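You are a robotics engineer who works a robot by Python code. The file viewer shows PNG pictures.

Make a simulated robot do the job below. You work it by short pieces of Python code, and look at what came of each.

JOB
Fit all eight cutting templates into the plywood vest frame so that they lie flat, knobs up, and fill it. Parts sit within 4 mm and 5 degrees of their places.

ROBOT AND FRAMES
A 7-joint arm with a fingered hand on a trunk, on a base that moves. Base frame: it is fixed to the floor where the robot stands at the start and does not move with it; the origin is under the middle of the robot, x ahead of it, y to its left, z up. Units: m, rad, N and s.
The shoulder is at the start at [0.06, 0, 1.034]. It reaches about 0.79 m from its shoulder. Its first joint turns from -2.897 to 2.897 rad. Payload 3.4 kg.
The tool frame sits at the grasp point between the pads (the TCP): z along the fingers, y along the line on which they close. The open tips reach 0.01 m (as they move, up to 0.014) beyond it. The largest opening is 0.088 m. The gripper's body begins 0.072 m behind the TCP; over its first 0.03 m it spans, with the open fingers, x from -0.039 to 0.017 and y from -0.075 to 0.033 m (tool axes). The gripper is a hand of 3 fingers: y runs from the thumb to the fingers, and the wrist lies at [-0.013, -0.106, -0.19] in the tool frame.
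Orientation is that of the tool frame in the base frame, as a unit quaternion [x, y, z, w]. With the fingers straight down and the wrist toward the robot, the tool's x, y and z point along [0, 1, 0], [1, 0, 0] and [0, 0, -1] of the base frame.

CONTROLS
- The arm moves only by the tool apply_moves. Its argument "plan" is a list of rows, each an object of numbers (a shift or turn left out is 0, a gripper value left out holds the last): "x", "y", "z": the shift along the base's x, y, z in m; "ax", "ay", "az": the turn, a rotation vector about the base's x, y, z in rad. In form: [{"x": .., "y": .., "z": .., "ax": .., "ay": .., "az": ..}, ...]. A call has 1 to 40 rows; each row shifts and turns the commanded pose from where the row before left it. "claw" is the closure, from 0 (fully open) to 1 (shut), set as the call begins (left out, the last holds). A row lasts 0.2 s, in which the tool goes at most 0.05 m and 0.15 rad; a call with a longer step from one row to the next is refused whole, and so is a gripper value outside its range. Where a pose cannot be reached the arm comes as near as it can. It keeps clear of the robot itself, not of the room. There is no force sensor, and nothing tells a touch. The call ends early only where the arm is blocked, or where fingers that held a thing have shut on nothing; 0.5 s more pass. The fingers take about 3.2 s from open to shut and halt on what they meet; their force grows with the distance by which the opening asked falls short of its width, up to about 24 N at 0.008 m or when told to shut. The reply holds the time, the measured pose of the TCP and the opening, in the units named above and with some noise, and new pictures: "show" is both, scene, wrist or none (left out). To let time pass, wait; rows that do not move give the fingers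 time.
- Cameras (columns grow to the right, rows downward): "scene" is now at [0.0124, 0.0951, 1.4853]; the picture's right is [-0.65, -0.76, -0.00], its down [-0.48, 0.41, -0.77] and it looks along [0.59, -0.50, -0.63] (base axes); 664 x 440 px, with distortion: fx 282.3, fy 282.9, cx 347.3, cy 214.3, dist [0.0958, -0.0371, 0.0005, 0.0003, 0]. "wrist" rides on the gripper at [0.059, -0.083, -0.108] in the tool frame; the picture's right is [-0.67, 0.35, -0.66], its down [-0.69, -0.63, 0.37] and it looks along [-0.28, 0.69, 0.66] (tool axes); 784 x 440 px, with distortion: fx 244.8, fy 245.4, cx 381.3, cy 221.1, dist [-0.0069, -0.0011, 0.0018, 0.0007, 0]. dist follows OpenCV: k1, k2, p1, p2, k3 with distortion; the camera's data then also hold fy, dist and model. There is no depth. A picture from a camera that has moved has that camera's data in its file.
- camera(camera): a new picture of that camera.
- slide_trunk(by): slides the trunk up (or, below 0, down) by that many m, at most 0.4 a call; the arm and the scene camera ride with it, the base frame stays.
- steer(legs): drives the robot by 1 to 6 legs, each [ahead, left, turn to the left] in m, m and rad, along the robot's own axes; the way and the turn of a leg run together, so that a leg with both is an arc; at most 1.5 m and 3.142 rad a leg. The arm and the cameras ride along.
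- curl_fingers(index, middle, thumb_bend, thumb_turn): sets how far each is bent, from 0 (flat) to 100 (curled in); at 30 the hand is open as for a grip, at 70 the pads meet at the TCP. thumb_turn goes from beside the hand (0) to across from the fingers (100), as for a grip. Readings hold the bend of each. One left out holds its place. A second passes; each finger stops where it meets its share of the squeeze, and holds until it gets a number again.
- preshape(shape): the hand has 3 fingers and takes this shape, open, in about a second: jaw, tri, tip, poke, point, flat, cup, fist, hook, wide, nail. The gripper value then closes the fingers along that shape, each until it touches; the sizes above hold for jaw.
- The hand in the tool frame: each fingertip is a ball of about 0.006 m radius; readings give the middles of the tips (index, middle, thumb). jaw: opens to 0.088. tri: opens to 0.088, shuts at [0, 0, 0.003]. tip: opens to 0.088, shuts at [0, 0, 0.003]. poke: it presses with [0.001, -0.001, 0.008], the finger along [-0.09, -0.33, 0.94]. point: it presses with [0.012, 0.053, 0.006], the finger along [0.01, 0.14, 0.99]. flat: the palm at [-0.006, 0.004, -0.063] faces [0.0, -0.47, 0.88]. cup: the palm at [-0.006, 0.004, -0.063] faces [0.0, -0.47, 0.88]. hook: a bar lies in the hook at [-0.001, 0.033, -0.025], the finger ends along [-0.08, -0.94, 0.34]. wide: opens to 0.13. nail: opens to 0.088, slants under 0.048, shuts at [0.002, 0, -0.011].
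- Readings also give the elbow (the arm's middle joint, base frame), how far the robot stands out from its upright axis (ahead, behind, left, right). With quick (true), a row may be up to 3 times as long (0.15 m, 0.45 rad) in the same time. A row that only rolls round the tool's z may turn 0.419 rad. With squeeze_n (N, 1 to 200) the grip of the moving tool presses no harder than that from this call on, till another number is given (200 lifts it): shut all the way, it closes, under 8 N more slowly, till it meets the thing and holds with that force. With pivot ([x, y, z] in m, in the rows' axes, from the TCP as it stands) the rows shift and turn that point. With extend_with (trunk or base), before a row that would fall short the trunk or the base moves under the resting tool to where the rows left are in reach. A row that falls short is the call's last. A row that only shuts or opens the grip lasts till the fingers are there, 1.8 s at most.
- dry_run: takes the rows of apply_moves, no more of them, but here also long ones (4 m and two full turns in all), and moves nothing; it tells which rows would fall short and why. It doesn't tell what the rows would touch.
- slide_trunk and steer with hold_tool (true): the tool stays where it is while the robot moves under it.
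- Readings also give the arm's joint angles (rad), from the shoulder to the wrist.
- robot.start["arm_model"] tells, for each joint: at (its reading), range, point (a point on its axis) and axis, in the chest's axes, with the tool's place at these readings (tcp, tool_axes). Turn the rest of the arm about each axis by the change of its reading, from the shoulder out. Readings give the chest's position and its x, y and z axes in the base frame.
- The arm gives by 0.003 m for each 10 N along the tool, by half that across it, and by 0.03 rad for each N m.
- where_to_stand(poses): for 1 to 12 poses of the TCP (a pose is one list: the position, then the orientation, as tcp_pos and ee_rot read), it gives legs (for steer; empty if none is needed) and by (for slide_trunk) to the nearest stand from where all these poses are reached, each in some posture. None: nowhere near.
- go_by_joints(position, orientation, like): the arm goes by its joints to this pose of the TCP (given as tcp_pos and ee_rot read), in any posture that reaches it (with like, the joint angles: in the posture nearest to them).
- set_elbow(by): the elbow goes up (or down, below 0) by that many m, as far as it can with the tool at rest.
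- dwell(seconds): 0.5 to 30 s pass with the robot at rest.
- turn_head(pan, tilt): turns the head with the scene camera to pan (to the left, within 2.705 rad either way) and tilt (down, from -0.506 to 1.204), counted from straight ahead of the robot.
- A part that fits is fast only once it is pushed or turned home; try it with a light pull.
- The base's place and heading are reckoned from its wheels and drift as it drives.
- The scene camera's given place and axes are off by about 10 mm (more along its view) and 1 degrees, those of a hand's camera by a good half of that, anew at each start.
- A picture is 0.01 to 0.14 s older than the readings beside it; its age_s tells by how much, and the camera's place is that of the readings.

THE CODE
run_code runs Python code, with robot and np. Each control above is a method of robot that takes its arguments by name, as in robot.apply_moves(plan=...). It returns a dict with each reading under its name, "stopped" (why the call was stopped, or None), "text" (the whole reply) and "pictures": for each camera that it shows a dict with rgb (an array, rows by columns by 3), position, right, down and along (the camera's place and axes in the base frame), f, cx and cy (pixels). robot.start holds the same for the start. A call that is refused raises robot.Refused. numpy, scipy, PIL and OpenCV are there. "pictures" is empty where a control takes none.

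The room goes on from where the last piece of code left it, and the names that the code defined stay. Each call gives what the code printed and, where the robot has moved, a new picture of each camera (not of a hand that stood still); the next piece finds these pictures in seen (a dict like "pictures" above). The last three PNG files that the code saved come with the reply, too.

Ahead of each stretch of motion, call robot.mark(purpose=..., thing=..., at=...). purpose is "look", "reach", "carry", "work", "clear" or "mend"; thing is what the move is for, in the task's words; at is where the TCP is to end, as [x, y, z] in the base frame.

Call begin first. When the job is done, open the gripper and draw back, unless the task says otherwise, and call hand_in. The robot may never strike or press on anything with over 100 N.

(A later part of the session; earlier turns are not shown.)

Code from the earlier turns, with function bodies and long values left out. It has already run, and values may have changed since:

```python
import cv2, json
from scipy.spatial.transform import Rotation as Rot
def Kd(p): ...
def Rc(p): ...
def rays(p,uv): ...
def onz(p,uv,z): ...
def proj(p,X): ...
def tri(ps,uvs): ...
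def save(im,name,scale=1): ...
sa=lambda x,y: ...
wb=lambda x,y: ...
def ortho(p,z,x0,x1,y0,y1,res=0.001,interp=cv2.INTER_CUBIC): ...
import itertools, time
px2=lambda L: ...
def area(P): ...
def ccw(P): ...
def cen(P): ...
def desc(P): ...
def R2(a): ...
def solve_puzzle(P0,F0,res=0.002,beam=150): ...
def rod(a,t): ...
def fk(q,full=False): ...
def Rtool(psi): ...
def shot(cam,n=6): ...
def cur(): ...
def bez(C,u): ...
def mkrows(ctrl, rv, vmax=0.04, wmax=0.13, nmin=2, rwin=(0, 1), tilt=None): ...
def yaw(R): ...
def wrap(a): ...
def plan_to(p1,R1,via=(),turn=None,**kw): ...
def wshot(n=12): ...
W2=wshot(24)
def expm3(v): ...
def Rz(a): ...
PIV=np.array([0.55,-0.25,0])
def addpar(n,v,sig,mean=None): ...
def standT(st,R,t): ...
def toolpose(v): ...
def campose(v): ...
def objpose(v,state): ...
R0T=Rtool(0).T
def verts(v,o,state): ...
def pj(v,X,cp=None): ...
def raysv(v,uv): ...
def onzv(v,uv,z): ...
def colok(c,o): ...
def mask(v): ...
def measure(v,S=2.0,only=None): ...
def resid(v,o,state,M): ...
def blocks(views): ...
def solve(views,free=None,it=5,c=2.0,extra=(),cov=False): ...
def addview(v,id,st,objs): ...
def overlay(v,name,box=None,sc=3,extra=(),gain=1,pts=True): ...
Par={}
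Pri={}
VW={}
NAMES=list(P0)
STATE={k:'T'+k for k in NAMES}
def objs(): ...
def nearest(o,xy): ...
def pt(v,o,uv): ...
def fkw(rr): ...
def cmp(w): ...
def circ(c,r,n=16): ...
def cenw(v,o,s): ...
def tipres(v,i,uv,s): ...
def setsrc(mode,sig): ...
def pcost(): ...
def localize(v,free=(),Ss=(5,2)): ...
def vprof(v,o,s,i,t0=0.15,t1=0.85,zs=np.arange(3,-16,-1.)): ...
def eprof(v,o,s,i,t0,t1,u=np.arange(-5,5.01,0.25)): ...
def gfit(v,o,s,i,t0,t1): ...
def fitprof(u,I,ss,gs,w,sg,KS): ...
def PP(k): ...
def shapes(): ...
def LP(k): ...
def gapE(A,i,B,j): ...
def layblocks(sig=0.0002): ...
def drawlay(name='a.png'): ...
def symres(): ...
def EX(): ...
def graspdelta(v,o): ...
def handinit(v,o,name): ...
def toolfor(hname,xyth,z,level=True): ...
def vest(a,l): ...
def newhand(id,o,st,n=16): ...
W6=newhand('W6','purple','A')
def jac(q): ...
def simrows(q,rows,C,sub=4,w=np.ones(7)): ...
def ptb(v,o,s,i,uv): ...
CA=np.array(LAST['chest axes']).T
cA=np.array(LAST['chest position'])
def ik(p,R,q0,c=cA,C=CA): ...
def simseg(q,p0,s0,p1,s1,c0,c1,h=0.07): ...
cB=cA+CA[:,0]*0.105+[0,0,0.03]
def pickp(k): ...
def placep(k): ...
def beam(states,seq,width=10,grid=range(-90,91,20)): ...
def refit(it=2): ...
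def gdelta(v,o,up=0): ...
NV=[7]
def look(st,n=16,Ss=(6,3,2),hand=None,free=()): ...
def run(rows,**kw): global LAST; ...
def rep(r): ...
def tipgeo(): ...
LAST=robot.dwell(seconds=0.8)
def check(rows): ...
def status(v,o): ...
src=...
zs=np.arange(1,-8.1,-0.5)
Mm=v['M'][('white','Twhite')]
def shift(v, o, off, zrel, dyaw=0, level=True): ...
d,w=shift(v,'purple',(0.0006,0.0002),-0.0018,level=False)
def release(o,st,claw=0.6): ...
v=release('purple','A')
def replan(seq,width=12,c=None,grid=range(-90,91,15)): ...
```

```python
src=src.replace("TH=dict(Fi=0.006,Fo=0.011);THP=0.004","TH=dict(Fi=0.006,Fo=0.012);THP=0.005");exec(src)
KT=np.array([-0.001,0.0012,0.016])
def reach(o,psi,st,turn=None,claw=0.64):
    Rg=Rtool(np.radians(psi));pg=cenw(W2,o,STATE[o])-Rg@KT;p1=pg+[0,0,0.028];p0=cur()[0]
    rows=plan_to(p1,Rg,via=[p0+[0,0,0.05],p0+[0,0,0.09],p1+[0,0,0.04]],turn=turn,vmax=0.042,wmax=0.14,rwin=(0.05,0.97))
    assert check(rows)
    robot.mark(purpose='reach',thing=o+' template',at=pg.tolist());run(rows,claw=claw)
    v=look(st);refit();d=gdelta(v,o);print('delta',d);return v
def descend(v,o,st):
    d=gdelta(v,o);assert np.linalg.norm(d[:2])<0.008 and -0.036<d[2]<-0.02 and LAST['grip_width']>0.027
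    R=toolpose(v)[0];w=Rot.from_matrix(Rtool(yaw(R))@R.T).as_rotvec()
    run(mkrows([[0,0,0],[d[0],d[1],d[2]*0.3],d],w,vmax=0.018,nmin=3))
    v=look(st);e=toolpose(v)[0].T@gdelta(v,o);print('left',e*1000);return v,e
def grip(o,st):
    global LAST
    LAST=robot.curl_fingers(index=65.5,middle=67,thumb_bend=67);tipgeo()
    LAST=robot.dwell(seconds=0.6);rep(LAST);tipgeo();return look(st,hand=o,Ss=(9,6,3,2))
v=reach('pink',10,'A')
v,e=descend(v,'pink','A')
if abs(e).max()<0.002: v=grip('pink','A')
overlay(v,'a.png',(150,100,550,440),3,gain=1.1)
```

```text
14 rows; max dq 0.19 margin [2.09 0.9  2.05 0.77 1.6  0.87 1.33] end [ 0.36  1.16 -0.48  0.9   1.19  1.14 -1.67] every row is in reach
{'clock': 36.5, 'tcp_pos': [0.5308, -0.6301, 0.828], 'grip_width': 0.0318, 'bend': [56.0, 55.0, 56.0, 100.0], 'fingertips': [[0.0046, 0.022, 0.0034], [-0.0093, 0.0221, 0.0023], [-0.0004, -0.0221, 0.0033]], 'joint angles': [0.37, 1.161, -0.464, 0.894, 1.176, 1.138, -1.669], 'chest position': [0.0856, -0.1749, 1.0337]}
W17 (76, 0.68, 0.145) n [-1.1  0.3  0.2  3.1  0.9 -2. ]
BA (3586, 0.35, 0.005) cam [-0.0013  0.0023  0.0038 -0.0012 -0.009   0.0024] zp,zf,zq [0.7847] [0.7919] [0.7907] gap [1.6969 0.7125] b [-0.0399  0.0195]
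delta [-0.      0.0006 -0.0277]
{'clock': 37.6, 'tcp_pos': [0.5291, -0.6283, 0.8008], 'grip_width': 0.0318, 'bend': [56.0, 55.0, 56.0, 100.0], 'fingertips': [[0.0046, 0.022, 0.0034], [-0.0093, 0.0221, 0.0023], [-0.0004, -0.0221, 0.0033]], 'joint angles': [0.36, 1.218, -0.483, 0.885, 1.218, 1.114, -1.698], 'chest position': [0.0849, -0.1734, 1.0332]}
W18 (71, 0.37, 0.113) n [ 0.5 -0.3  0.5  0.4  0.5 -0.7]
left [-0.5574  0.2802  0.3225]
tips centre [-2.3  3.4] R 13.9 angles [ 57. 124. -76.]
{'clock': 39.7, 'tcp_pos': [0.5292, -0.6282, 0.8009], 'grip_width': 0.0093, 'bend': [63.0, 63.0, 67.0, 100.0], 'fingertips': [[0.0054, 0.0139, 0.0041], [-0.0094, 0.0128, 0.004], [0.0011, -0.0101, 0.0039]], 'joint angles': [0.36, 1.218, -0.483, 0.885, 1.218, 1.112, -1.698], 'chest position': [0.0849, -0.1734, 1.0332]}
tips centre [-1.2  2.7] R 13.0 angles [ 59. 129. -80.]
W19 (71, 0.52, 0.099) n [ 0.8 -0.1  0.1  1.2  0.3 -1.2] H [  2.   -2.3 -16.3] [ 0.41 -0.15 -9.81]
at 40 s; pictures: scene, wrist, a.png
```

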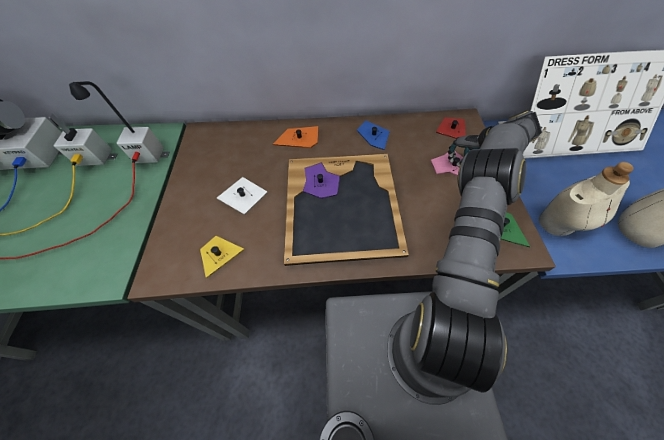

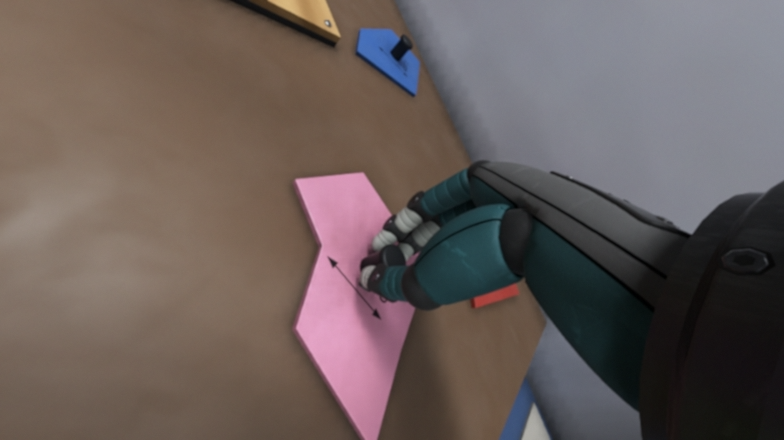

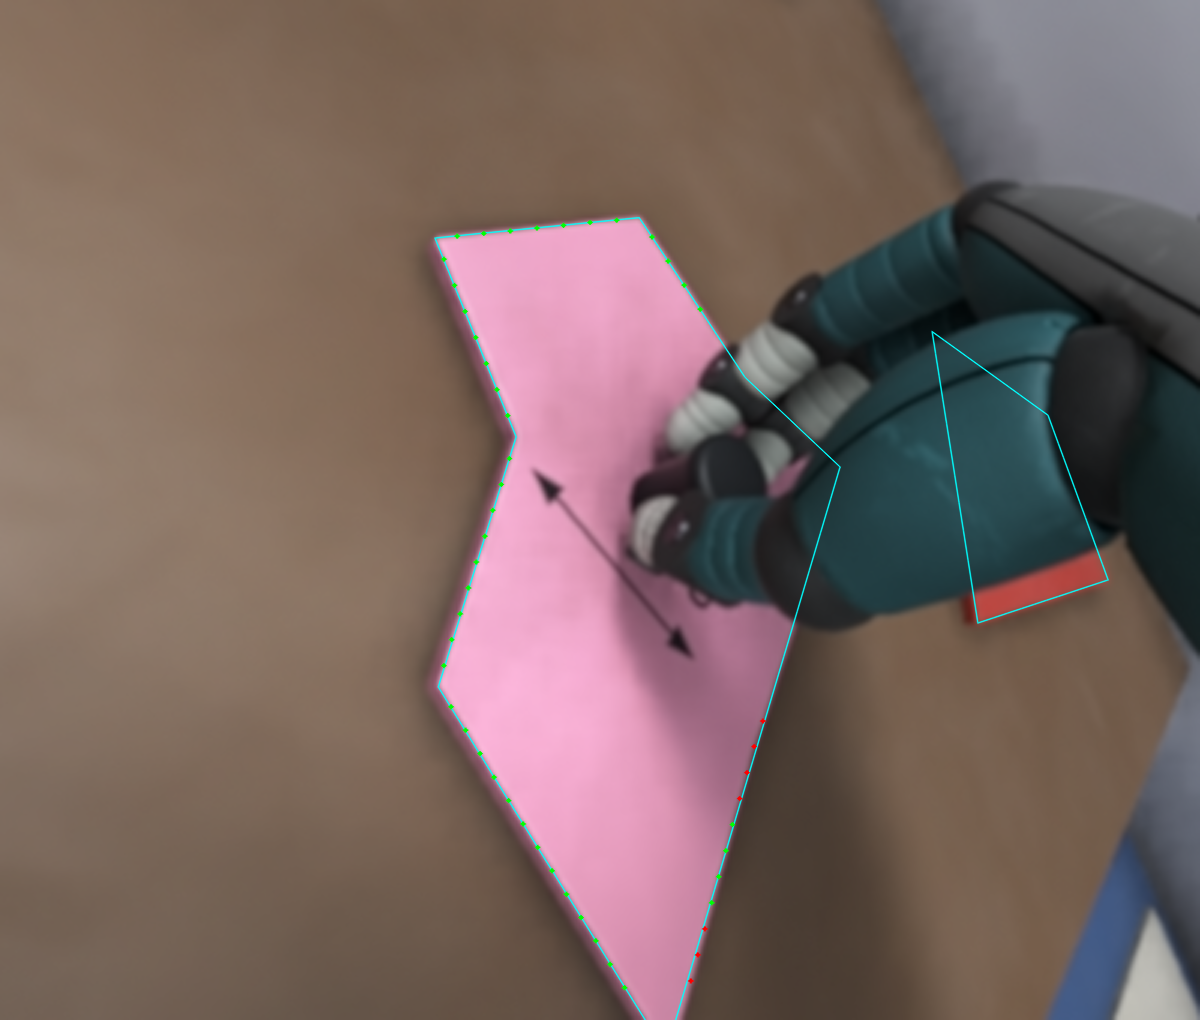

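```python
def split(o,i,xy):
    A=LP(o);a,b=A[i],A[(i+1)%len(A)];t=(xy-a)@(b-a)/((b-a)@(b-a));P=PP(o);new=P[i]+t*(P[(i+1)%len(P)]-P[i]);print(o,i,t)
    addpar('P'+o,np.insert(P,i+1,new,0),0.005)
split('pink',3,(LP('white')[0]+LP('orange')[2])/2)
split('white',2,(LP('yellow')[2]+LP('blue')[1])/2)
split('white',0,(LP('purple')[4]+LP('pink')[3])/2)
PAIRS=[]
for a,b in itertools.combinations(NAMES+['Fi'],2):
    A,B=LP(a),LP(b)
    for i in range(len(A)):
        for j in range(len(B)):
            g,ov,cs=gapE(A,i,B,j)
            if cs>0.99 and ov>0.018 and abs(g).max()<0.005: PAIRS.append((a,i,b,j))
print(len(PAIRS))
refit_=refit
for _ in range(2):
    for w in VW.values(): measure(w,2)
    refit(3)
shapes();print(Par[STATE['pink']])
def gaps(): print('; '.join(f"{a}{i}-{b}{j} {(gapE(LP(a),i,LP(b),j)[0]*1000).round(1)}" for a,i,b,j in PAIRS))
gaps();status(v,'purple')
```

```text
pink 3 0.37484741295871987
white 2 0.5153693228385973
white 0 0.49974939852291156
32
BA (3689, 0.34, 0.002) cam [-0.0013  0.0023  0.0039 -0.0015 -0.0091  0.0026] zp,zf,zq [0.7846] [0.7918] [0.7907] gap [1.5962 0.7034] b [-0.0449  0.0193]
BA (3694, 0.34, 0.002) cam [-0.0013  0.0023  0.0039 -0.0015 -0.0092  0.0026] zp,zf,zq [0.7846] [0.7918] [0.7907] gap [1.5929 0.7187] b [-0.0462  0.02  ]
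yellow 65.0 <69> 108.4 <71> 90.9 <101> 49.8 <119> 84.3
white 101.1 <91> 48.3 <181> 47.5 <91> 100.5 <93> 51.3 <180> 48.4 <85> 106.7
orange 112.0 <129> 31.5 <134> 79.2 <84> 106.2 <127> 86.6 <66> 128.9
blue 90.6 <148> 48.7 <80> 90.9 <109> 97.7 <90> 58.7 <114> 86.5
red 79.9 <73> 108.1 <90> 68.6 <111> 83.6 <86> 102.6
pink 101.3 <91> 42.2 <222> 44.4 <127> 69.8 <68> 47.3 <185> 80.4 <84> 40.9 <200> 49.1 <104> 57.5
green 85.7 <107> 102.7 <62> 100.8 <130> 61.9 <113> 30.9 <129> 79.4
purple 106.0 <104> 49.8 <200> 40.6 <105> 61.6 <140> 47.7 <112> 70.1 <106> 44.3 <223> 42.2 <91> 57.0
Fi 765.9 <90> 190.0 <129> 32.1 <218> 41.2 <199> 50.1 <104> 58.8 <90> 42.6 <223> 44.9 <234> 44.9 <223> 42.5 <91> 58.5 <104> 50.0 <200> 41.2 <217> 32.1 <129> 190.1 <90> 280.1
Fo 1155.5 <90> 360.6 <90> 320.3 <90> 360.9 <90> 320.3
741.5841454862089
[ 0.0019 -0.0025 -0.0162  0.0001 -0.0029 -0.1784]
yellow2-white3 [1.5 1.5]; yellow1-blue1 [1.8 1.6]; yellow3-red2 [1.7 1.8]; yellow0-Fi14 [0.7 0.7]; white5-orange2 [1.6 1.5]; white4-blue0 [1.6 1.6]; white0-pink3 [1.4 1.6]; white2-green1 [1.6 1.5]; white1-purple3 [1.6 1.6]; orange3-blue4 [1.7 1.4]; orange1-pink4 [1.6 1.6]; orange0-Fi12 [0.8 0.7]; orange4-Fi13 [0.6 0.7]; blue2-Fi14 [0.8 0.6]; blue3-Fi13 [0.9 0.8]; red3-green0 [1.6 1.6]; red0-Fi0 [0.8 0.8]; red1-Fi14 [0.7 0.7]; pink2-purple4 [1.7 1.5]; pink0-Fi8 [0.7 0.6]; pink1-Fi7 [0.6 0.6]; pink5-Fi11 [0.7 0.6]; pink6-Fi10 [0.7 0.7]; pink7-Fi9 [0.7 0.8]; green2-purple2 [1.6 1.6]; green3-Fi1 [0.7 0.7]; green4-Fi0 [0.8 0.6]; purple0-Fi3 [0.8 0.8]; purple1-Fi2 [0.7 0.7]; purple5-Fi6 [0.7 0.8]; purple6-Fi5 [0.7 0.8]; purple7-Fi4 [0.7 0.6]
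purple off(along,left) mm [-0.15  0.35] yaw 0.22 top-zf -1.2 corners [-1.2 -1.2 -1.2 -1.2 -1.2 -1.2 -1.2 -1.2]
  gaps  Fi3:0.3/0.3 Fi2:0.5/0.6 Fi6:0.8/1.1 Fi5:1.2/1.5 Fi4:0.6/0.7
at 40 s; pictures: none, as the robot has not moved
```

```python
def mingap(o,off,dy=0):
    L=Par['L'+o];P=PP(o)@R2(L[2]+dy).T+L[:2]+vest(*off);G=[]
    W=lambda k:P if k==o else LP(k) if k=='Fi' else verts(W2,k,STATE[k])[0][:,:2]
    for a,i,b,j in PAIRS:
        if o in(a,b):
            k=b if a==o else a
            if k=='Fi' or STATE[k][0]=='Q': g=gapE(W(a),i,W(b),j)[0];G+=list(g.mean()+(g-g.mean())/0.6)
    return min(G)
def entry(o,rmax=0.008,want=0.003):
    C=[(a,b) for a in np.arange(-rmax,rmax+1e-6,0.0004) for b in np.arange(-rmax,rmax+1e-6,0.0004) if np.hypot(a,b)<=rmax]
    off=max(C,key=lambda c:min(want,mingap(o,c))-0.03*np.hypot(*c));print('entry',np.round(off,4),'min gap',round(mingap(o,off)*1000,2));return off
def sweep(rows,o,shiftb=np.zeros(3)):
    p,R=cur();p=p+shiftb;s=Par[STATE[o]];Hh=PP(o)@(expm3([s[3],s[4],0])@Rz(s[5]))[:,:2].T+s[:3];worst=(9,None);wf=9
    for n,r in enumerate(rows):
        for _ in range(5):
            p=p+np.array([r.get(k,0) for k in 'xyz'])/5;R=expm3(np.array([r.get(k,0) for k in('ax','ay','az')])/5)@R
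            X=Hh@(R@R0T).T+p;zb=X[:,2].min()-0.005;ct=X[:,:2].astype(np.float32)
            for k in NAMES:
                if k==o: continue
                c=cenw(W2,k,STATE[k]);cl=max(-cv2.pointPolygonTest(ct,(float(c[0]),float(c[1])),True)-0.009,zb-c[2]-0.024)
                if cl<worst[0]: worst=(round(cl,4),k,n)
            for k in NAMES+['Fo']:
                if k==o: continue
                Y=verts(W2,k,STATE.get(k,'F'))[0];dd=min(min(-cv2.pointPolygonTest(Y[:,:2].astype(np.float32),(float(x[0]),float(x[1])),True) for x in X),min(-cv2.pointPolygonTest(ct,(float(x[0]),float(x[1])),True) for x in Y))
                wf=min(wf,max(dd,zb-Y[0,2]))
    print('clear of knobs',worst,'of frame/pieces',round(wf,4));return worst[0]>0.010 and wf>0.007
def carry(o,st,off,turn=None,h=0.02,up=0.075,dn=0.05,rwin=(0.06,0.93),go=True):
    L=Par['L'+o].copy();L[:2]+=vest(*off);p1,R1=toolfor(STATE[o],L,Par['zf'][0]+h,level=False);p0=cur()[0]
    rows=plan_to(p1,R1,via=[p0+[0,0,up*0.6],p0+[0,0,up],p1+[0,0,dn],p1+[0,0,dn*0.6]],turn=turn,vmax=0.035,wmax=0.13,rwin=rwin)
    ok=check(rows)&sweep(rows,o)
    if not go: return rows
    assert ok
    robot.mark(purpose='carry',thing=o+' template',at=toolfor(STATE[o],Par['L'+o],Par['zq'][0],level=False)[0].tolist())
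    r=run(rows);tipgeo();assert not r['stopped']
    v=look(st,hand=o,Ss=(9,6,3,2));refit();status(v,o);return v
off=entry('pink')
v=carry('pink','A',off);overlay(v,'a.png',(0,0,600,440),2.4)
```

```text
entry [-0.0076  0.0016] min gap 1.42
23 rows; max dq 0.3 margin [1.76 0.57 1.12 0.79 1.58 0.73 1.3 ] end [-1.07  1.49 -1.42  1.27  0.82  1.26  1.35] every row is in reach
clear of knobs (0.0485, 'purple', 22) of frame/pieces 0.0148
{'clock': 45.4, 'tcp_pos': [0.6262, -0.3269, 0.8278], 'grip_width': 0.0084, 'bend': [65.0, 63.0, 66.0, 100.0], 'fingertips': [[0.0059, 0.0115, 0.0028], [-0.0094, 0.0122, 0.0051], [-0.0015, -0.0117, 0.003]], 'joint angles': [-1.072, 1.475, -1.405, 1.272, 0.794, 1.248, 1.354], 'chest position': [0.0848, -0.1734, 1.0331]}
tips centre [-2.2  1.3] R 13.0 angles [ 51. 123. -87.]
W20 (206, 0.58, 0.058) n [ 0.1 -0.8  0.2  1.8 -2.1  1.8] H [  0.3  -3.2 -17.3] [ 3.26  1.7  -6.42]
BA (3900, 0.34, 0.003) cam [-0.0013  0.0022  0.0039 -0.0012 -0.009   0.0025] zp,zf,zq [0.7846] [0.7919] [0.7906] gap [1.6358 0.7932] b [-0.0438  0.0405]
pink off(along,left) mm [-7.14  2.86] yaw 4.12 top-zf 19.5 corners [23.4 21.8 22.1 18.7 17.6 15.4 17.9 20.4]
  gaps  purple:0.7/4.4 Fi8:-3.9/-1.9 Fi7:5.9/8.6 Fi11:1.9/4.7 Fi10:3.9/7.0 Fi9:6.3/10.3
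at 45 s; pictures: scene, wrist, a.png
```

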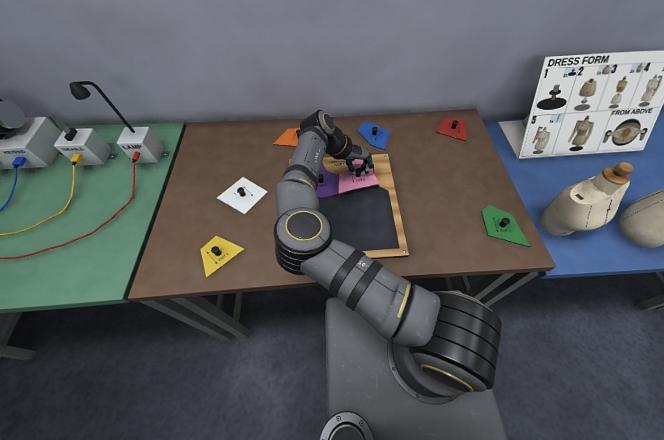

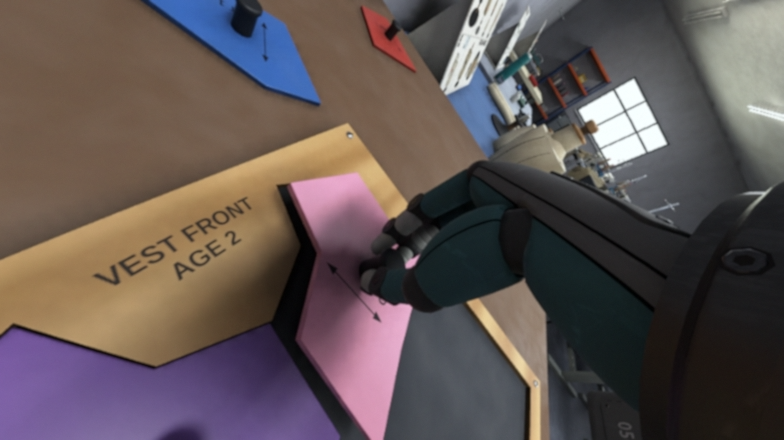

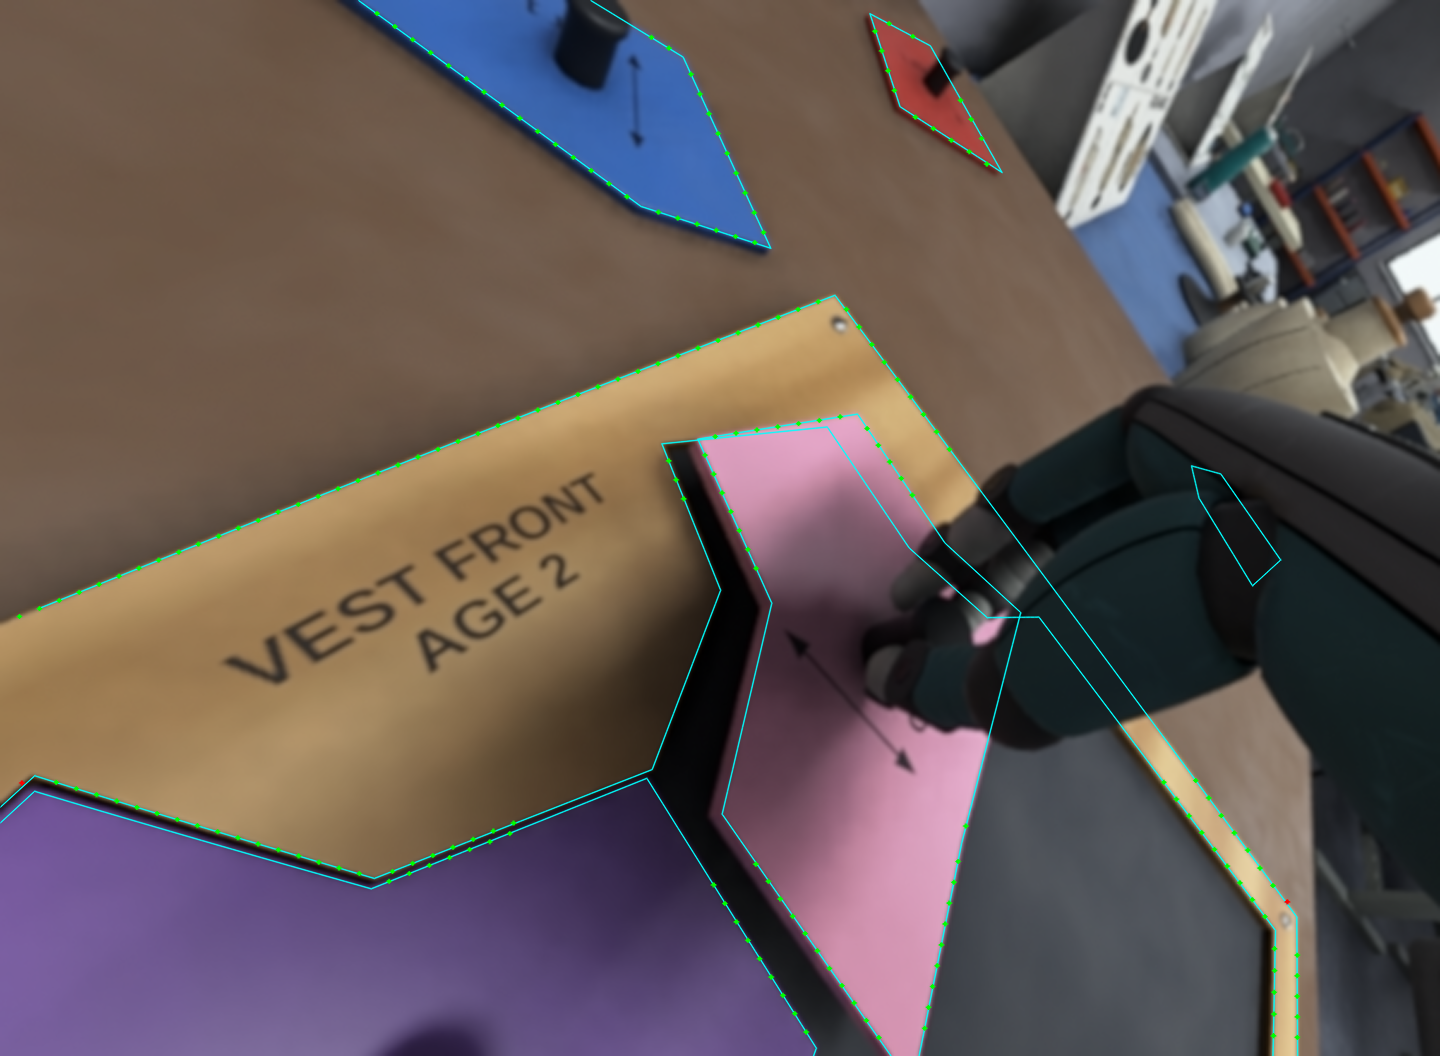

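```python
src=src.replace("b>(0.55 if o=='white' else 0.4)","b>(0.5 if o=='white' else 0.3)");exec(src)
off=entry('pink',rmax=0.010)
def step(v,o,st,off,z,level=True,vmax=0.007,early=True,dyaw=0):
    d,w=shift(v,o,off,z,level=level,dyaw=dyaw);print('move',(d*1000).round(1),np.degrees(w).round(2))
    assert np.linalg.norm(d)<0.03 and np.linalg.norm(w)<0.25
    r=run(mkrows([[0,0,0],[d[0],d[1],d[2]*0.3],d] if early else [[0,0,0],d],w,vmax=vmax,wmax=0.05,nmin=3,rwin=(0,0.8)));tipgeo()
    v=look(st,hand=o);status(v,o);return v
v=step(v,'pink','A',off,0.0085)
```

```text
entry [-0.0076  0.0016] min gap 1.5
move [  0.2  -1.  -11.2] [-0.69  3.7  -4.12]
{'clock': 46.7, 'tcp_pos': [0.6265, -0.3279, 0.8177], 'grip_width': 0.0084, 'bend': [65.0, 63.0, 66.0, 100.0], 'fingertips': [[0.0059, 0.0115, 0.0028], [-0.0094, 0.0122, 0.0051], [-0.0015, -0.0117, 0.003]], 'joint angles': [-0.984, 1.518, -1.398, 1.11, 0.761, 1.374, 1.442], 'chest position': [0.0849, -0.1734, 1.0331]}
tips centre [-2.2  1.3] R 13.0 angles [ 51. 123. -87.]
W21 (213, 0.55, 0.0) n [ 0.2 -0.3  0.3  1.7 -3.1  1. ] H [  0.5  -3.  -17.2] [ 3.9   1.86 -6.4 ]
pink off(along,left) mm [-7.14  1.  ] yaw 0.12 top-zf 9.5 corners [10.1  9.8  9.7  9.2  9.2  9.1  9.4  9.8]
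  gaps  purple:2.4/2.1 Fi8:2.3/2.1 Fi7:6.6/6.8 Fi11:3.3/3.3 Fi10:1.1/1.1 Fi9:7.7/8.0
at 47 s; pictures: scene, wrist
```

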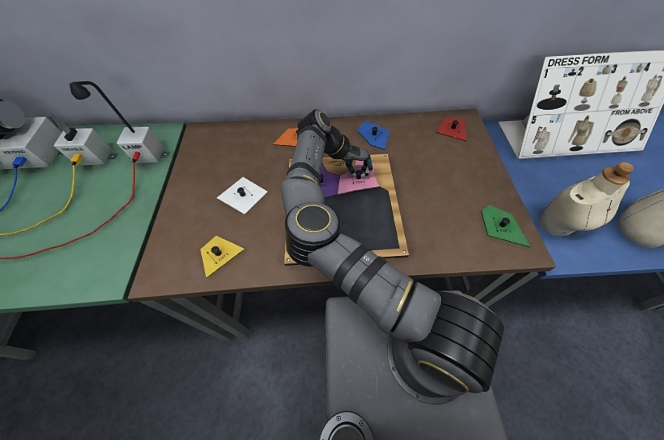

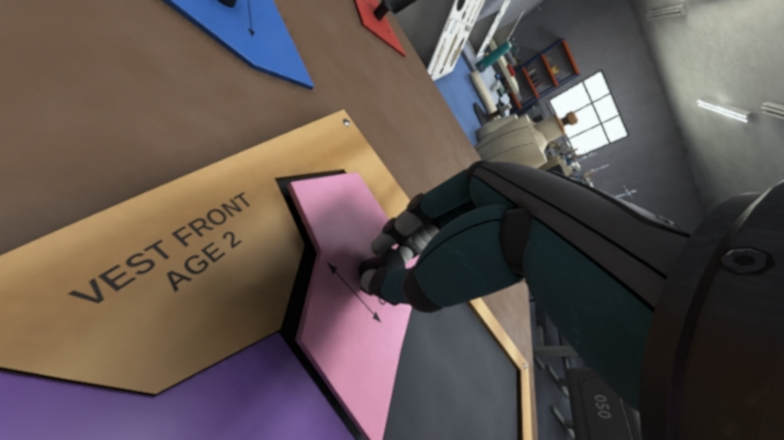

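```python
def tops(v,o): return verts(v,o,STATE[o])[0][:,2]-Par['zf'][0]
v=step(v,'pink','A',(-0.0074,0.0014),-0.0005)
if tops(v,'pink').max()<0.002:
    v=step(v,'pink','A',(0.0007,-0.0002),-0.0013,level=False,vmax=0.004,early=False)
overlay(v,'a.png',(100,100,560,440),3,gain=1.3,pts=False)
```

```text
move [  0.1   0.4 -10. ] [ 0.06  0.46 -0.12]
{'clock': 47.7, 'tcp_pos': [0.6261, -0.3273, 0.8089], 'grip_width': 0.0084, 'bend': [65.0, 63.0, 66.0, 100.0], 'fingertips': [[0.0059, 0.0115, 0.0028], [-0.0094, 0.0122, 0.0051], [-0.0015, -0.0117, 0.003]], 'joint angles': [-0.969, 1.536, -1.384, 1.084, 0.763, 1.381, 1.463], 'chest position': [0.0849, -0.1734, 1.0331]}
tips centre [-2.2  1.3] R 13.0 angles [ 51. 123. -87.]
W22 (208, 0.54, 0.005) n [ 0.2 -0.2  0.   0.6  1.7 -1.3] H [  0.7  -3.  -17.3] [ 4.09  2.13 -6.49]
pink off(along,left) mm [-7.62  1.36] yaw -0.5 top-zf -1.0 corners [-0.9 -0.8 -0.6 -0.6 -0.9 -1.4 -1.3 -1.3]
  gaps  purple:2.2/1.2 Fi8:2.9/2.3 Fi7:6.9/6.6 Fi11:4.3/3.9 Fi10:1.3/0.8 Fi9:8.6/8.3
move [ 7.  -4.8 -0.3] [-0.   0.   0.5]
{'clock': 48.9, 'tcp_pos': [0.6327, -0.3331, 0.8085], 'grip_width': 0.0084, 'bend': [65.0, 63.0, 66.0, 100.0], 'fingertips': [[0.0059, 0.0115, 0.0028], [-0.0094, 0.0122, 0.0051], [-0.0015, -0.0117, 0.003]], 'joint angles': [-0.934, 1.541, -1.382, 1.035, 0.757, 1.386, 1.464], 'chest position': [0.0849, -0.1734, 1.0331]}
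tips centre [-2.2  1.3] R 13.0 angles [ 51. 123. -87.]
W23 (210, 0.57, 0.005) n [ 0.5 -0.1 -0.7  2.9 -1.2 -0.9] H [  1.2  -3.1 -17.7] [ 4.03  2.18 -6.08]
pink off(along,left) mm [-0.19 -0.93] yaw 0.42 top-zf -1.5 corners [-1.5 -1.4 -1.1 -1.  -1.3 -1.8 -1.8 -1.8]
  gaps  purple:3.1/3.2 Fi8:1.3/1.3 Fi7:1.3/1.7 Fi11:-0.5/-0.3 Fi10:-0.1/0.2 Fi9:0.3/1.0
at 49 s; pictures: scene, wrist, a.png
```

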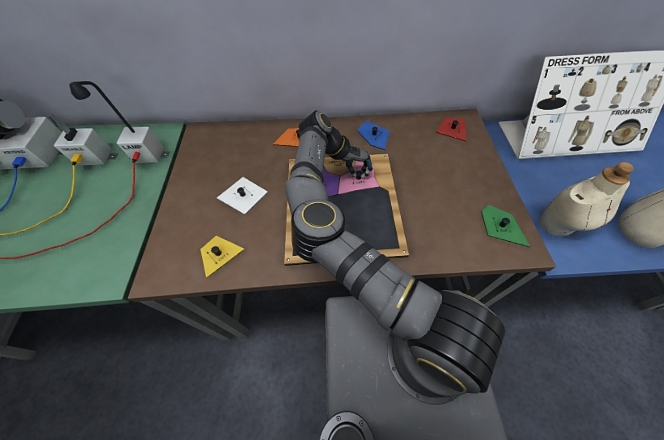

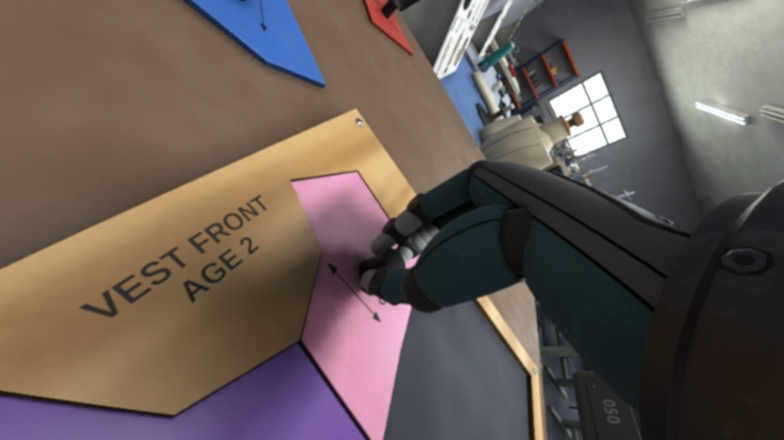

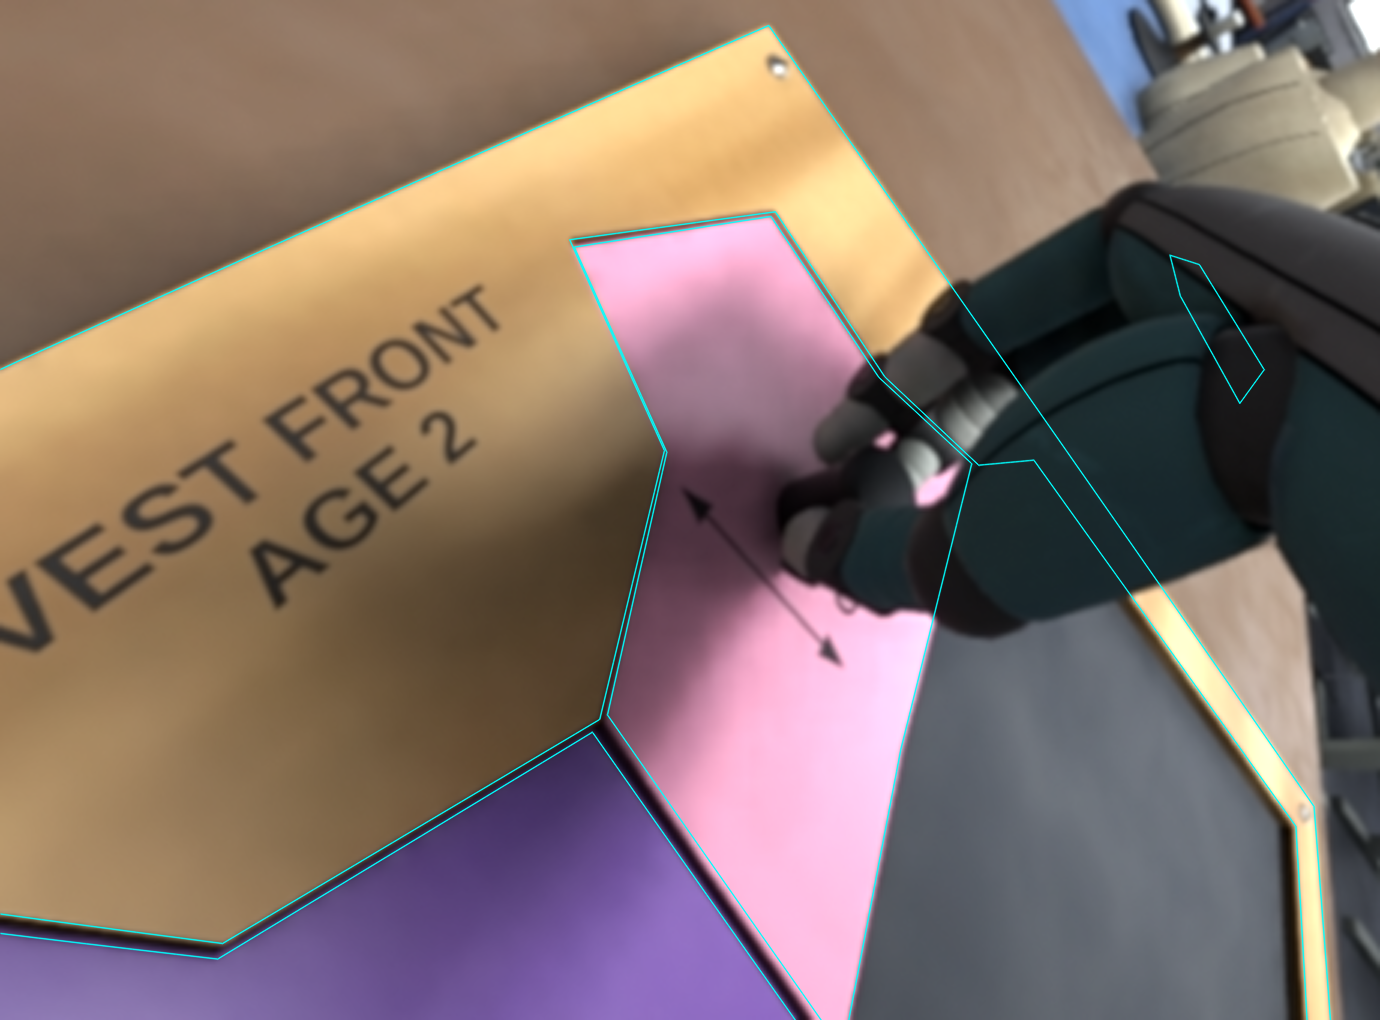

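```python
v=release('pink','A')
c=np.array(LAST['chest position']);C=np.array(LAST['chest axes']).T
B=lambda pts:np.array([c*[1,1,0]+C[:,0]*x+C[:,1]*y+[0,0,z] for x,y,z in pts])
ex=[B([(0.175,-0.1,0.879),(0.175,0.18,0.879),(0.175,0.18,0.825),(0.175,-0.1,0.825)]),B([(0.13,-0.12,0.78),(0.13,0.2,0.78)])]
a=overlay(v,None,(520,320,660,440),6,extra=ex,gain=2.2,pts=False)
save(a,'a.png')
overlay(W2,'b.png',(0,0,220,300),3.5,extra=ex+[B([(0.0,-0.06,0.72),(0.0,0.2,0.72)]),B([(0.1,-0.06,0.72),(0.1,0.2,0.72)])],gain=1.8,pts=False)
res=replan([('red',cB,cB),('orange',cB,cB),('blue',cB,cA),('green',cA,cA),('yellow',cA,cA),('white',cA,cA)])
```

```text
{'clock': 50.4, 'tcp_pos': [0.6327, -0.3333, 0.808], 'grip_width': 0.0321, 'bend': [54.0, 54.0, 56.0, 100.0], 'fingertips': [[0.0047, 0.0241, 0.0038], [-0.0089, 0.0241, 0.0033], [0.0008, -0.0241, 0.0032]], 'joint angles': [-0.934, 1.541, -1.382, 1.037, 0.759, 1.384, 1.466], 'chest position': [0.0849, -0.1734, 1.0331]}
W24 (232, 0.63, 0.03) n [ 0.6 -0.1 -0.7  2.8 -1.  -0.8]
BA (4763, 0.36, 0.004) cam [-0.0013  0.0021  0.0037 -0.0009 -0.009   0.0025] zp,zf,zq [0.7848] [0.792] [0.7907] gap [1.7076 0.8391] b [-0.0383  0.0465]
pink off(along,left) mm [-0.02 -0.48] yaw 0.55 top-zf -1.3 corners [-1.3 -1.3 -1.3 -1.3 -1.3 -1.3 -1.3 -1.3]
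  gaps  purple:2.7/3.0 Fi8:0.8/0.9 Fi7:0.9/1.6 Fi11:-0.1/0.1 Fi10:0.5/0.9 Fi9:0.2/1.1
46.11316888458849
   red -48 145 [ 0.15  1.38 -0.74  0.79  1.1   0.58 -0.48] [-0.5   0.67  0.16  1.93  0.42  1.05 -2.62] [0.13 0.34 0.02] [0.21 0.39 0.06]
   orange 15 114 [-0.5   1.32 -0.38  0.73  0.9   0.6  -0.8 ] [-0.02  0.67 -0.08  1.92  0.47  1.14 -2.81] [0.15 0.28 0.04] [0.19 0.19 0.08]
   blue 6 -135 [-0.05  1.09 -0.26  1.16  1.13  0.62 -1.42] [-1.59  1.46 -1.41  2.04  0.88  1.37  1.62] [0.1  0.27 0.09] [0.17 0.53 0.02]
   green -128 -122 [-0.5   1.27 -1.28  1.96  0.96  0.64  0.69] [-1.31  1.53 -1.4   1.11  0.85  1.65  1.91] [0.11 0.37 0.04] [0.1  0.36 0.01]
   yellow -55 -96 [-1.74  1.54 -1.37  0.94  0.78  1.32  1.48] [-1.94  1.4  -1.39  2.09  0.86  1.11  1.35] [0.07 0.33 0.  ] [0.09 0.47 0.02]
   white -12 128 [-1.3   1.36 -1.06  0.99  0.9   0.65  0.32] [-0.41  0.97 -0.32  1.27  0.63  1.53 -2.73] [0.09 0.51 0.04] [0.21 0.27 0.07]
at 50 s; pictures: scene, wrist, a.png, b.png
```

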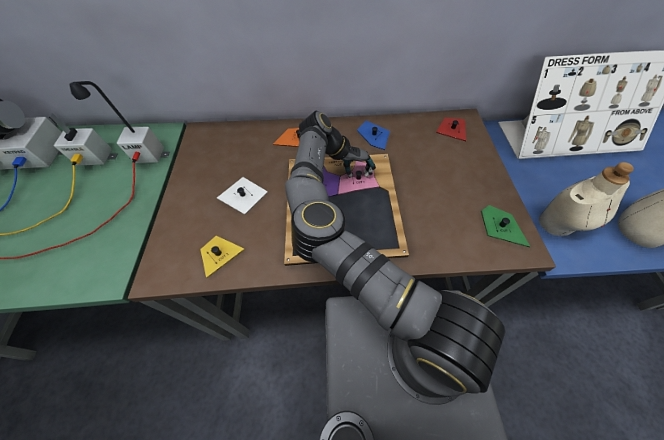

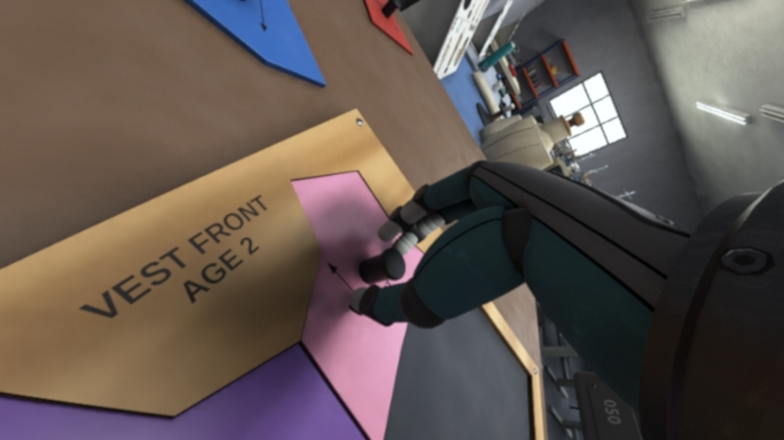

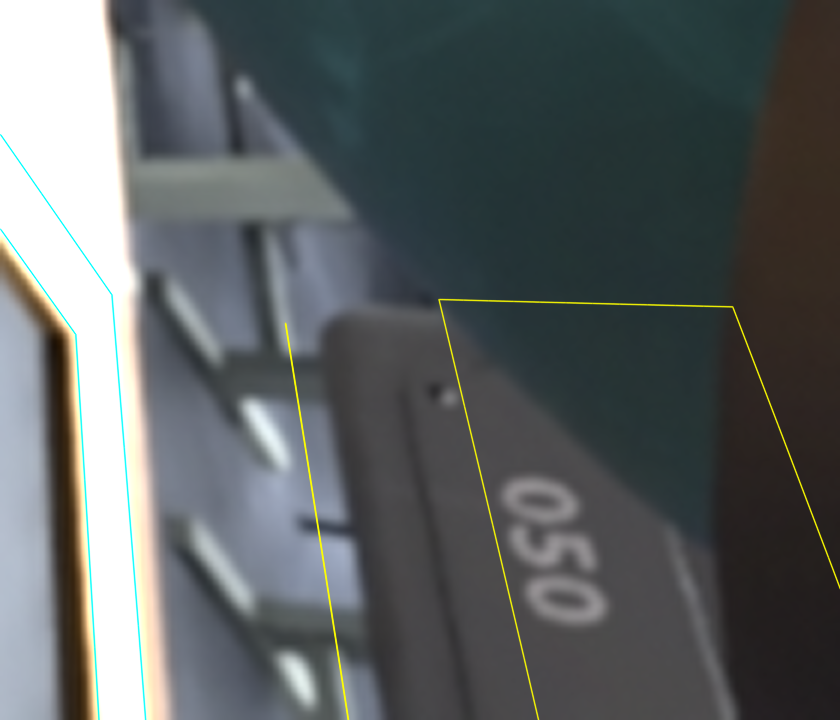

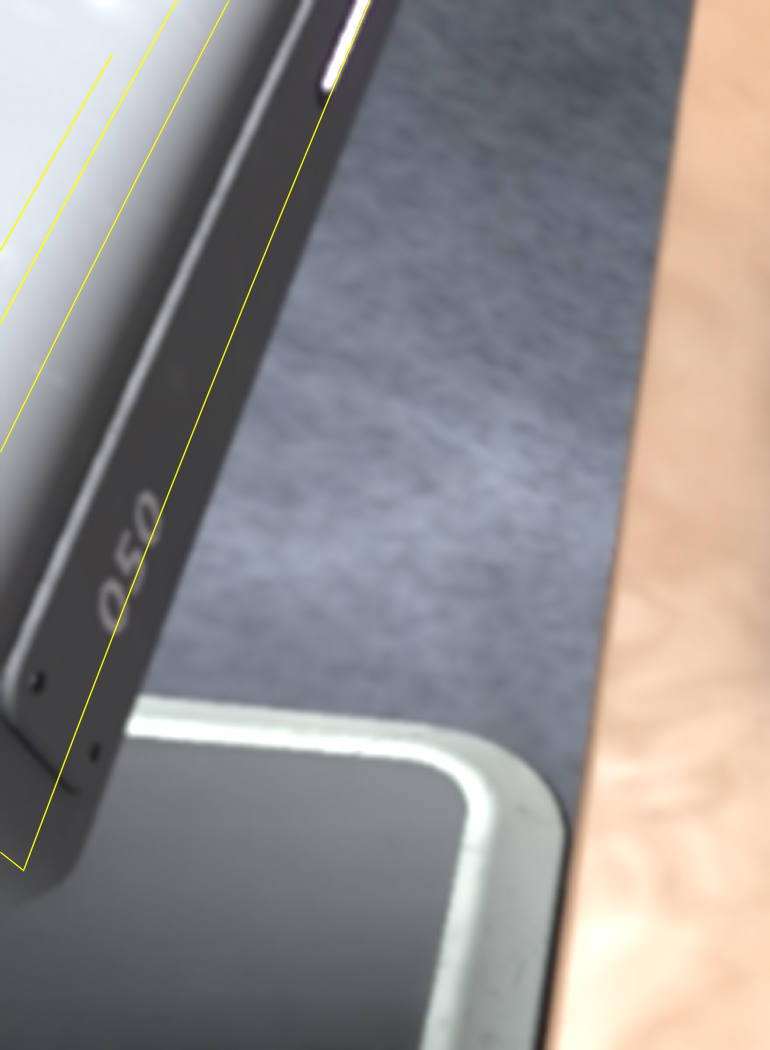

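```python
cB=cA+CA[:,0]*0.112+[0,0,0.045]
res=replan([('red',cB,cB),('orange',cB,cB),('blue',cB,cA+[0,0,0.045]),('green',cA+[0,0,0.045],cA+[0,0,0.045])])
assert res and res[0][0]<40
robot.mark(purpose='clear',thing='pink template',at=(cur()[0]+[0,0,0.045]).tolist())
LAST=robot.slide_trunk(by=0.045);rep(LAST)
robot.mark(purpose='reach',thing='red template',at=pickp('red').tolist())
LAST=robot.steer(legs=[[0.112,0,0]]);rep(LAST);print(LAST['robot x, y, heading'])
addpar('stB',np.zeros(3),np.r_[.008,.008,.012])
v=look('B',Ss=(10,6,3,2),free=['stB']);print(Par['stB'])
S4=shot('scene',3);addview(S4,'S4','B',objs());print(localize(S4,Ss=(3,2)),Par['nS4']);refit();print(Par['stB']);status(v,'pink')
```

```text
34.67568564153234
   red -49 145 [ 0.15  1.37 -0.7   0.84  1.12  0.53 -0.53] [-0.48  0.71  0.2   1.94  0.4   0.99 -2.61] [0.13 0.39 0.02] [0.22 0.39 0.06]
   orange 15 115 [-0.5   1.31 -0.33  0.79  0.9   0.55 -0.85] [ 0.02  0.7  -0.03  1.94  0.46  1.09 -2.82] [0.15 0.34 0.04] [0.18 0.19 0.08]
   blue -8 -150 [-0.11  1.04 -0.25  1.31  1.2   0.38 -1.29] [-1.45  1.52 -1.31  1.92  0.97  1.45  1.85] [0.1  0.25 0.1 ] [0.17 0.54 0.  ]
   green -143 -137 [-0.46  1.52 -1.29  1.8   1.02  0.85  1.01] [-1.15  1.61 -1.34  0.89  0.94  1.76  2.22] [0.09 0.48 0.01] [ 0.11  0.25 -0.02]
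{'clock': 51.5, 'tcp_pos': [0.6319, -0.3332, 0.8513], 'grip_width': 0.0321, 'bend': [54.0, 54.0, 56.0, 100.0], 'fingertips': [[0.0047, 0.0241, 0.0038], [-0.0089, 0.0241, 0.0033], [0.0008, -0.0241, 0.0032]], 'joint angles': [-0.939, 1.552, -1.405, 1.04, 0.782, 1.393, 1.454], 'chest position': [0.0857, -0.1724, 1.0776]}
{'clock': 53.0, 'tcp_pos': [0.7353, -0.3805, 0.8523], 'grip_width': 0.0321, 'bend': [54.0, 54.0, 56.0, 100.0], 'fingertips': [[0.0047, 0.0241, 0.0038], [-0.0089, 0.0241, 0.0033], [0.0008, -0.0241, 0.0032]], 'joint angles': [-0.935, 1.552, -1.405, 1.031, 0.782, 1.396, 1.457], 'chest position': [0.1875, -0.2193, 1.0765]}
[0.1874, -0.2191, -0.434]
W25 (134, 0.43, 0.0) n [-0.   0.  -0.6 -0.1  0.8 -0.1]
[-0.001   0.0004 -0.0046]
(146, 0.55, 0.055) [-0.0001 -0.0013 -0.0002 -0.0009  0.0001  0.0039]
BA (5043, 0.36, 0.006) cam [-0.0013  0.0021  0.0037 -0.001  -0.0089  0.0025] zp,zf,zq [0.7848] [0.7921] [0.7908] gap [1.6948 0.8467] b [-0.0348  0.0431]
[-0.0011 -0.0005 -0.0016]
pink off(along,left) mm [-0.04 -0.45] yaw 0.51 top-zf -1.3 corners [-1.3 -1.3 -1.3 -1.3 -1.3 -1.3 -1.3 -1.3]
  gaps  purple:2.7/2.9 Fi8:0.8/0.9 Fi7:0.9/1.6 Fi11:-0.0/0.2 Fi10:0.5/0.9 Fi9:0.3/1.1
at 53 s; pictures: scene, wrist
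```

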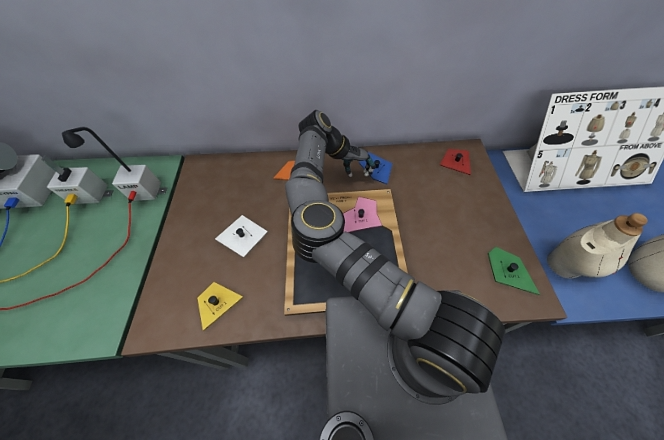

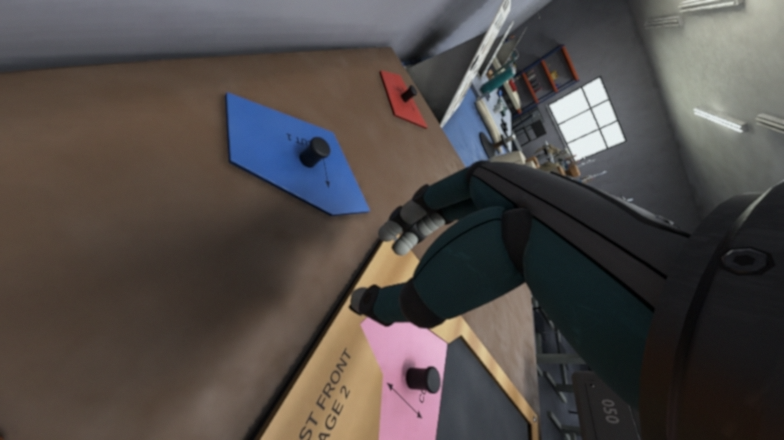

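```python
def unst(st,p,R):
    if st=='A': return p,R
    s=Par['st'+st];Q=Rz(-s[2]);return Q@(p-PIV-[s[0],s[1],0])+PIV,Q@R
def reach(o,psi,st,turn=None,claw=0.64,rise=True,go=True,mid=None):
    Rg=Rtool(np.radians(psi));pg,Rg=unst(st,cenw(W2,o,STATE[o])-Rg@KT,Rg);p1=pg+[0,0,0.028];p0=cur()[0]
    rows=plan_to(p1,Rg,via=([p0+[0,0,0.05],p0+[0,0,0.09]] if rise else [])+([mid] if mid is not None else [])+[p1+[0,0,0.04]],turn=turn,vmax=0.042,wmax=0.14,rwin=(0.05 if rise else 0,0.97))
    ok=check(rows)
    if not go: return rows
    assert ok
    robot.mark(purpose='reach',thing=o+' template',at=pg.tolist());r=run(rows,claw=claw);assert not r['stopped']
    v=look(st);refit();d=gdelta(v,o);print('delta',d);return v
v=reach('red',-49,'B',rise=False)
v,e=descend(v,'red','B')
if abs(e).max()<0.002: v=grip('red','B')
overlay(v,'a.png',(150,100,550,440),3,gain=1.1)
```

```text
12 rows; max dq 0.26 margin [1.92 0.51 1.16 0.84 1.72 0.61 1.54] end [ 0.11  1.33 -0.76  0.88  1.15  0.58 -0.53] every row is in reach
{'clock': 56.8, 'tcp_pos': [0.6708, -0.7325, 0.8294], 'grip_width': 0.031, 'bend': [56.0, 55.0, 57.0, 100.0], 'fingertips': [[0.005, 0.0214, 0.0027], [-0.0085, 0.0218, 0.0034], [-0.0008, -0.0233, 0.0031]], 'joint angles': [0.122, 1.312, -0.728, 0.878, 1.098, 0.569, -0.51], 'chest position': [0.1855, -0.2217, 1.0767]}
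W26 (39, 0.56, 0.0) n [-0.1  0.9 -1.1  0.3 -4.6  2.1]
BA (5082, 0.36, 0.006) cam [-0.0014  0.0021  0.0037 -0.0011 -0.0091  0.0026] zp,zf,zq [0.7848] [0.7921] [0.7908] gap [1.6882 0.8533] b [-0.0351  0.0429]
delta [ 0.0003 -0.0011 -0.0281]
{'clock': 57.9, 'tcp_pos': [0.6694, -0.7338, 0.8006], 'grip_width': 0.031, 'bend': [56.0, 55.0, 57.0, 100.0], 'fingertips': [[0.005, 0.0214, 0.0027], [-0.0085, 0.0218, 0.0034], [-0.0008, -0.0233, 0.0031]], 'joint angles': [0.148, 1.382, -0.703, 0.822, 1.103, 0.534, -0.508], 'chest position': [0.1855, -0.2217, 1.0767]}
W27 (40, 0.23, 0.0) n [ 1.   0.2 -0.4  0.5 -0.1 -1.4]
left [ 0.4308  0.0557 -0.4864]
tips centre [-0.8  2.3] R 13.2 angles [ 64. 124. -84.]
{'clock': 60.0, 'tcp_pos': [0.6693, -0.7339, 0.8006], 'grip_width': 0.0087, 'bend': [65.0, 65.0, 66.0, 100.0], 'fingertips': [[0.0049, 0.0111, 0.0031], [-0.0093, 0.0113, 0.0034], [0.0003, -0.0118, 0.0026]], 'joint angles': [0.15, 1.382, -0.703, 0.822, 1.103, 0.534, -0.508], 'chest position': [0.1855, -0.2217, 1.0767]}
tips centre [-2.3  0.6] R 12.7 angles [ 55. 123. -78.]
W28 (42, 0.23, 0.0) n [-0. -0. -0. -0. -0. -0.] H [ -0.4  -0.8 -15.2] [ 0.31 -0.01 52.67]
at 60 s; pictures: scene, wrist, a.png
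```

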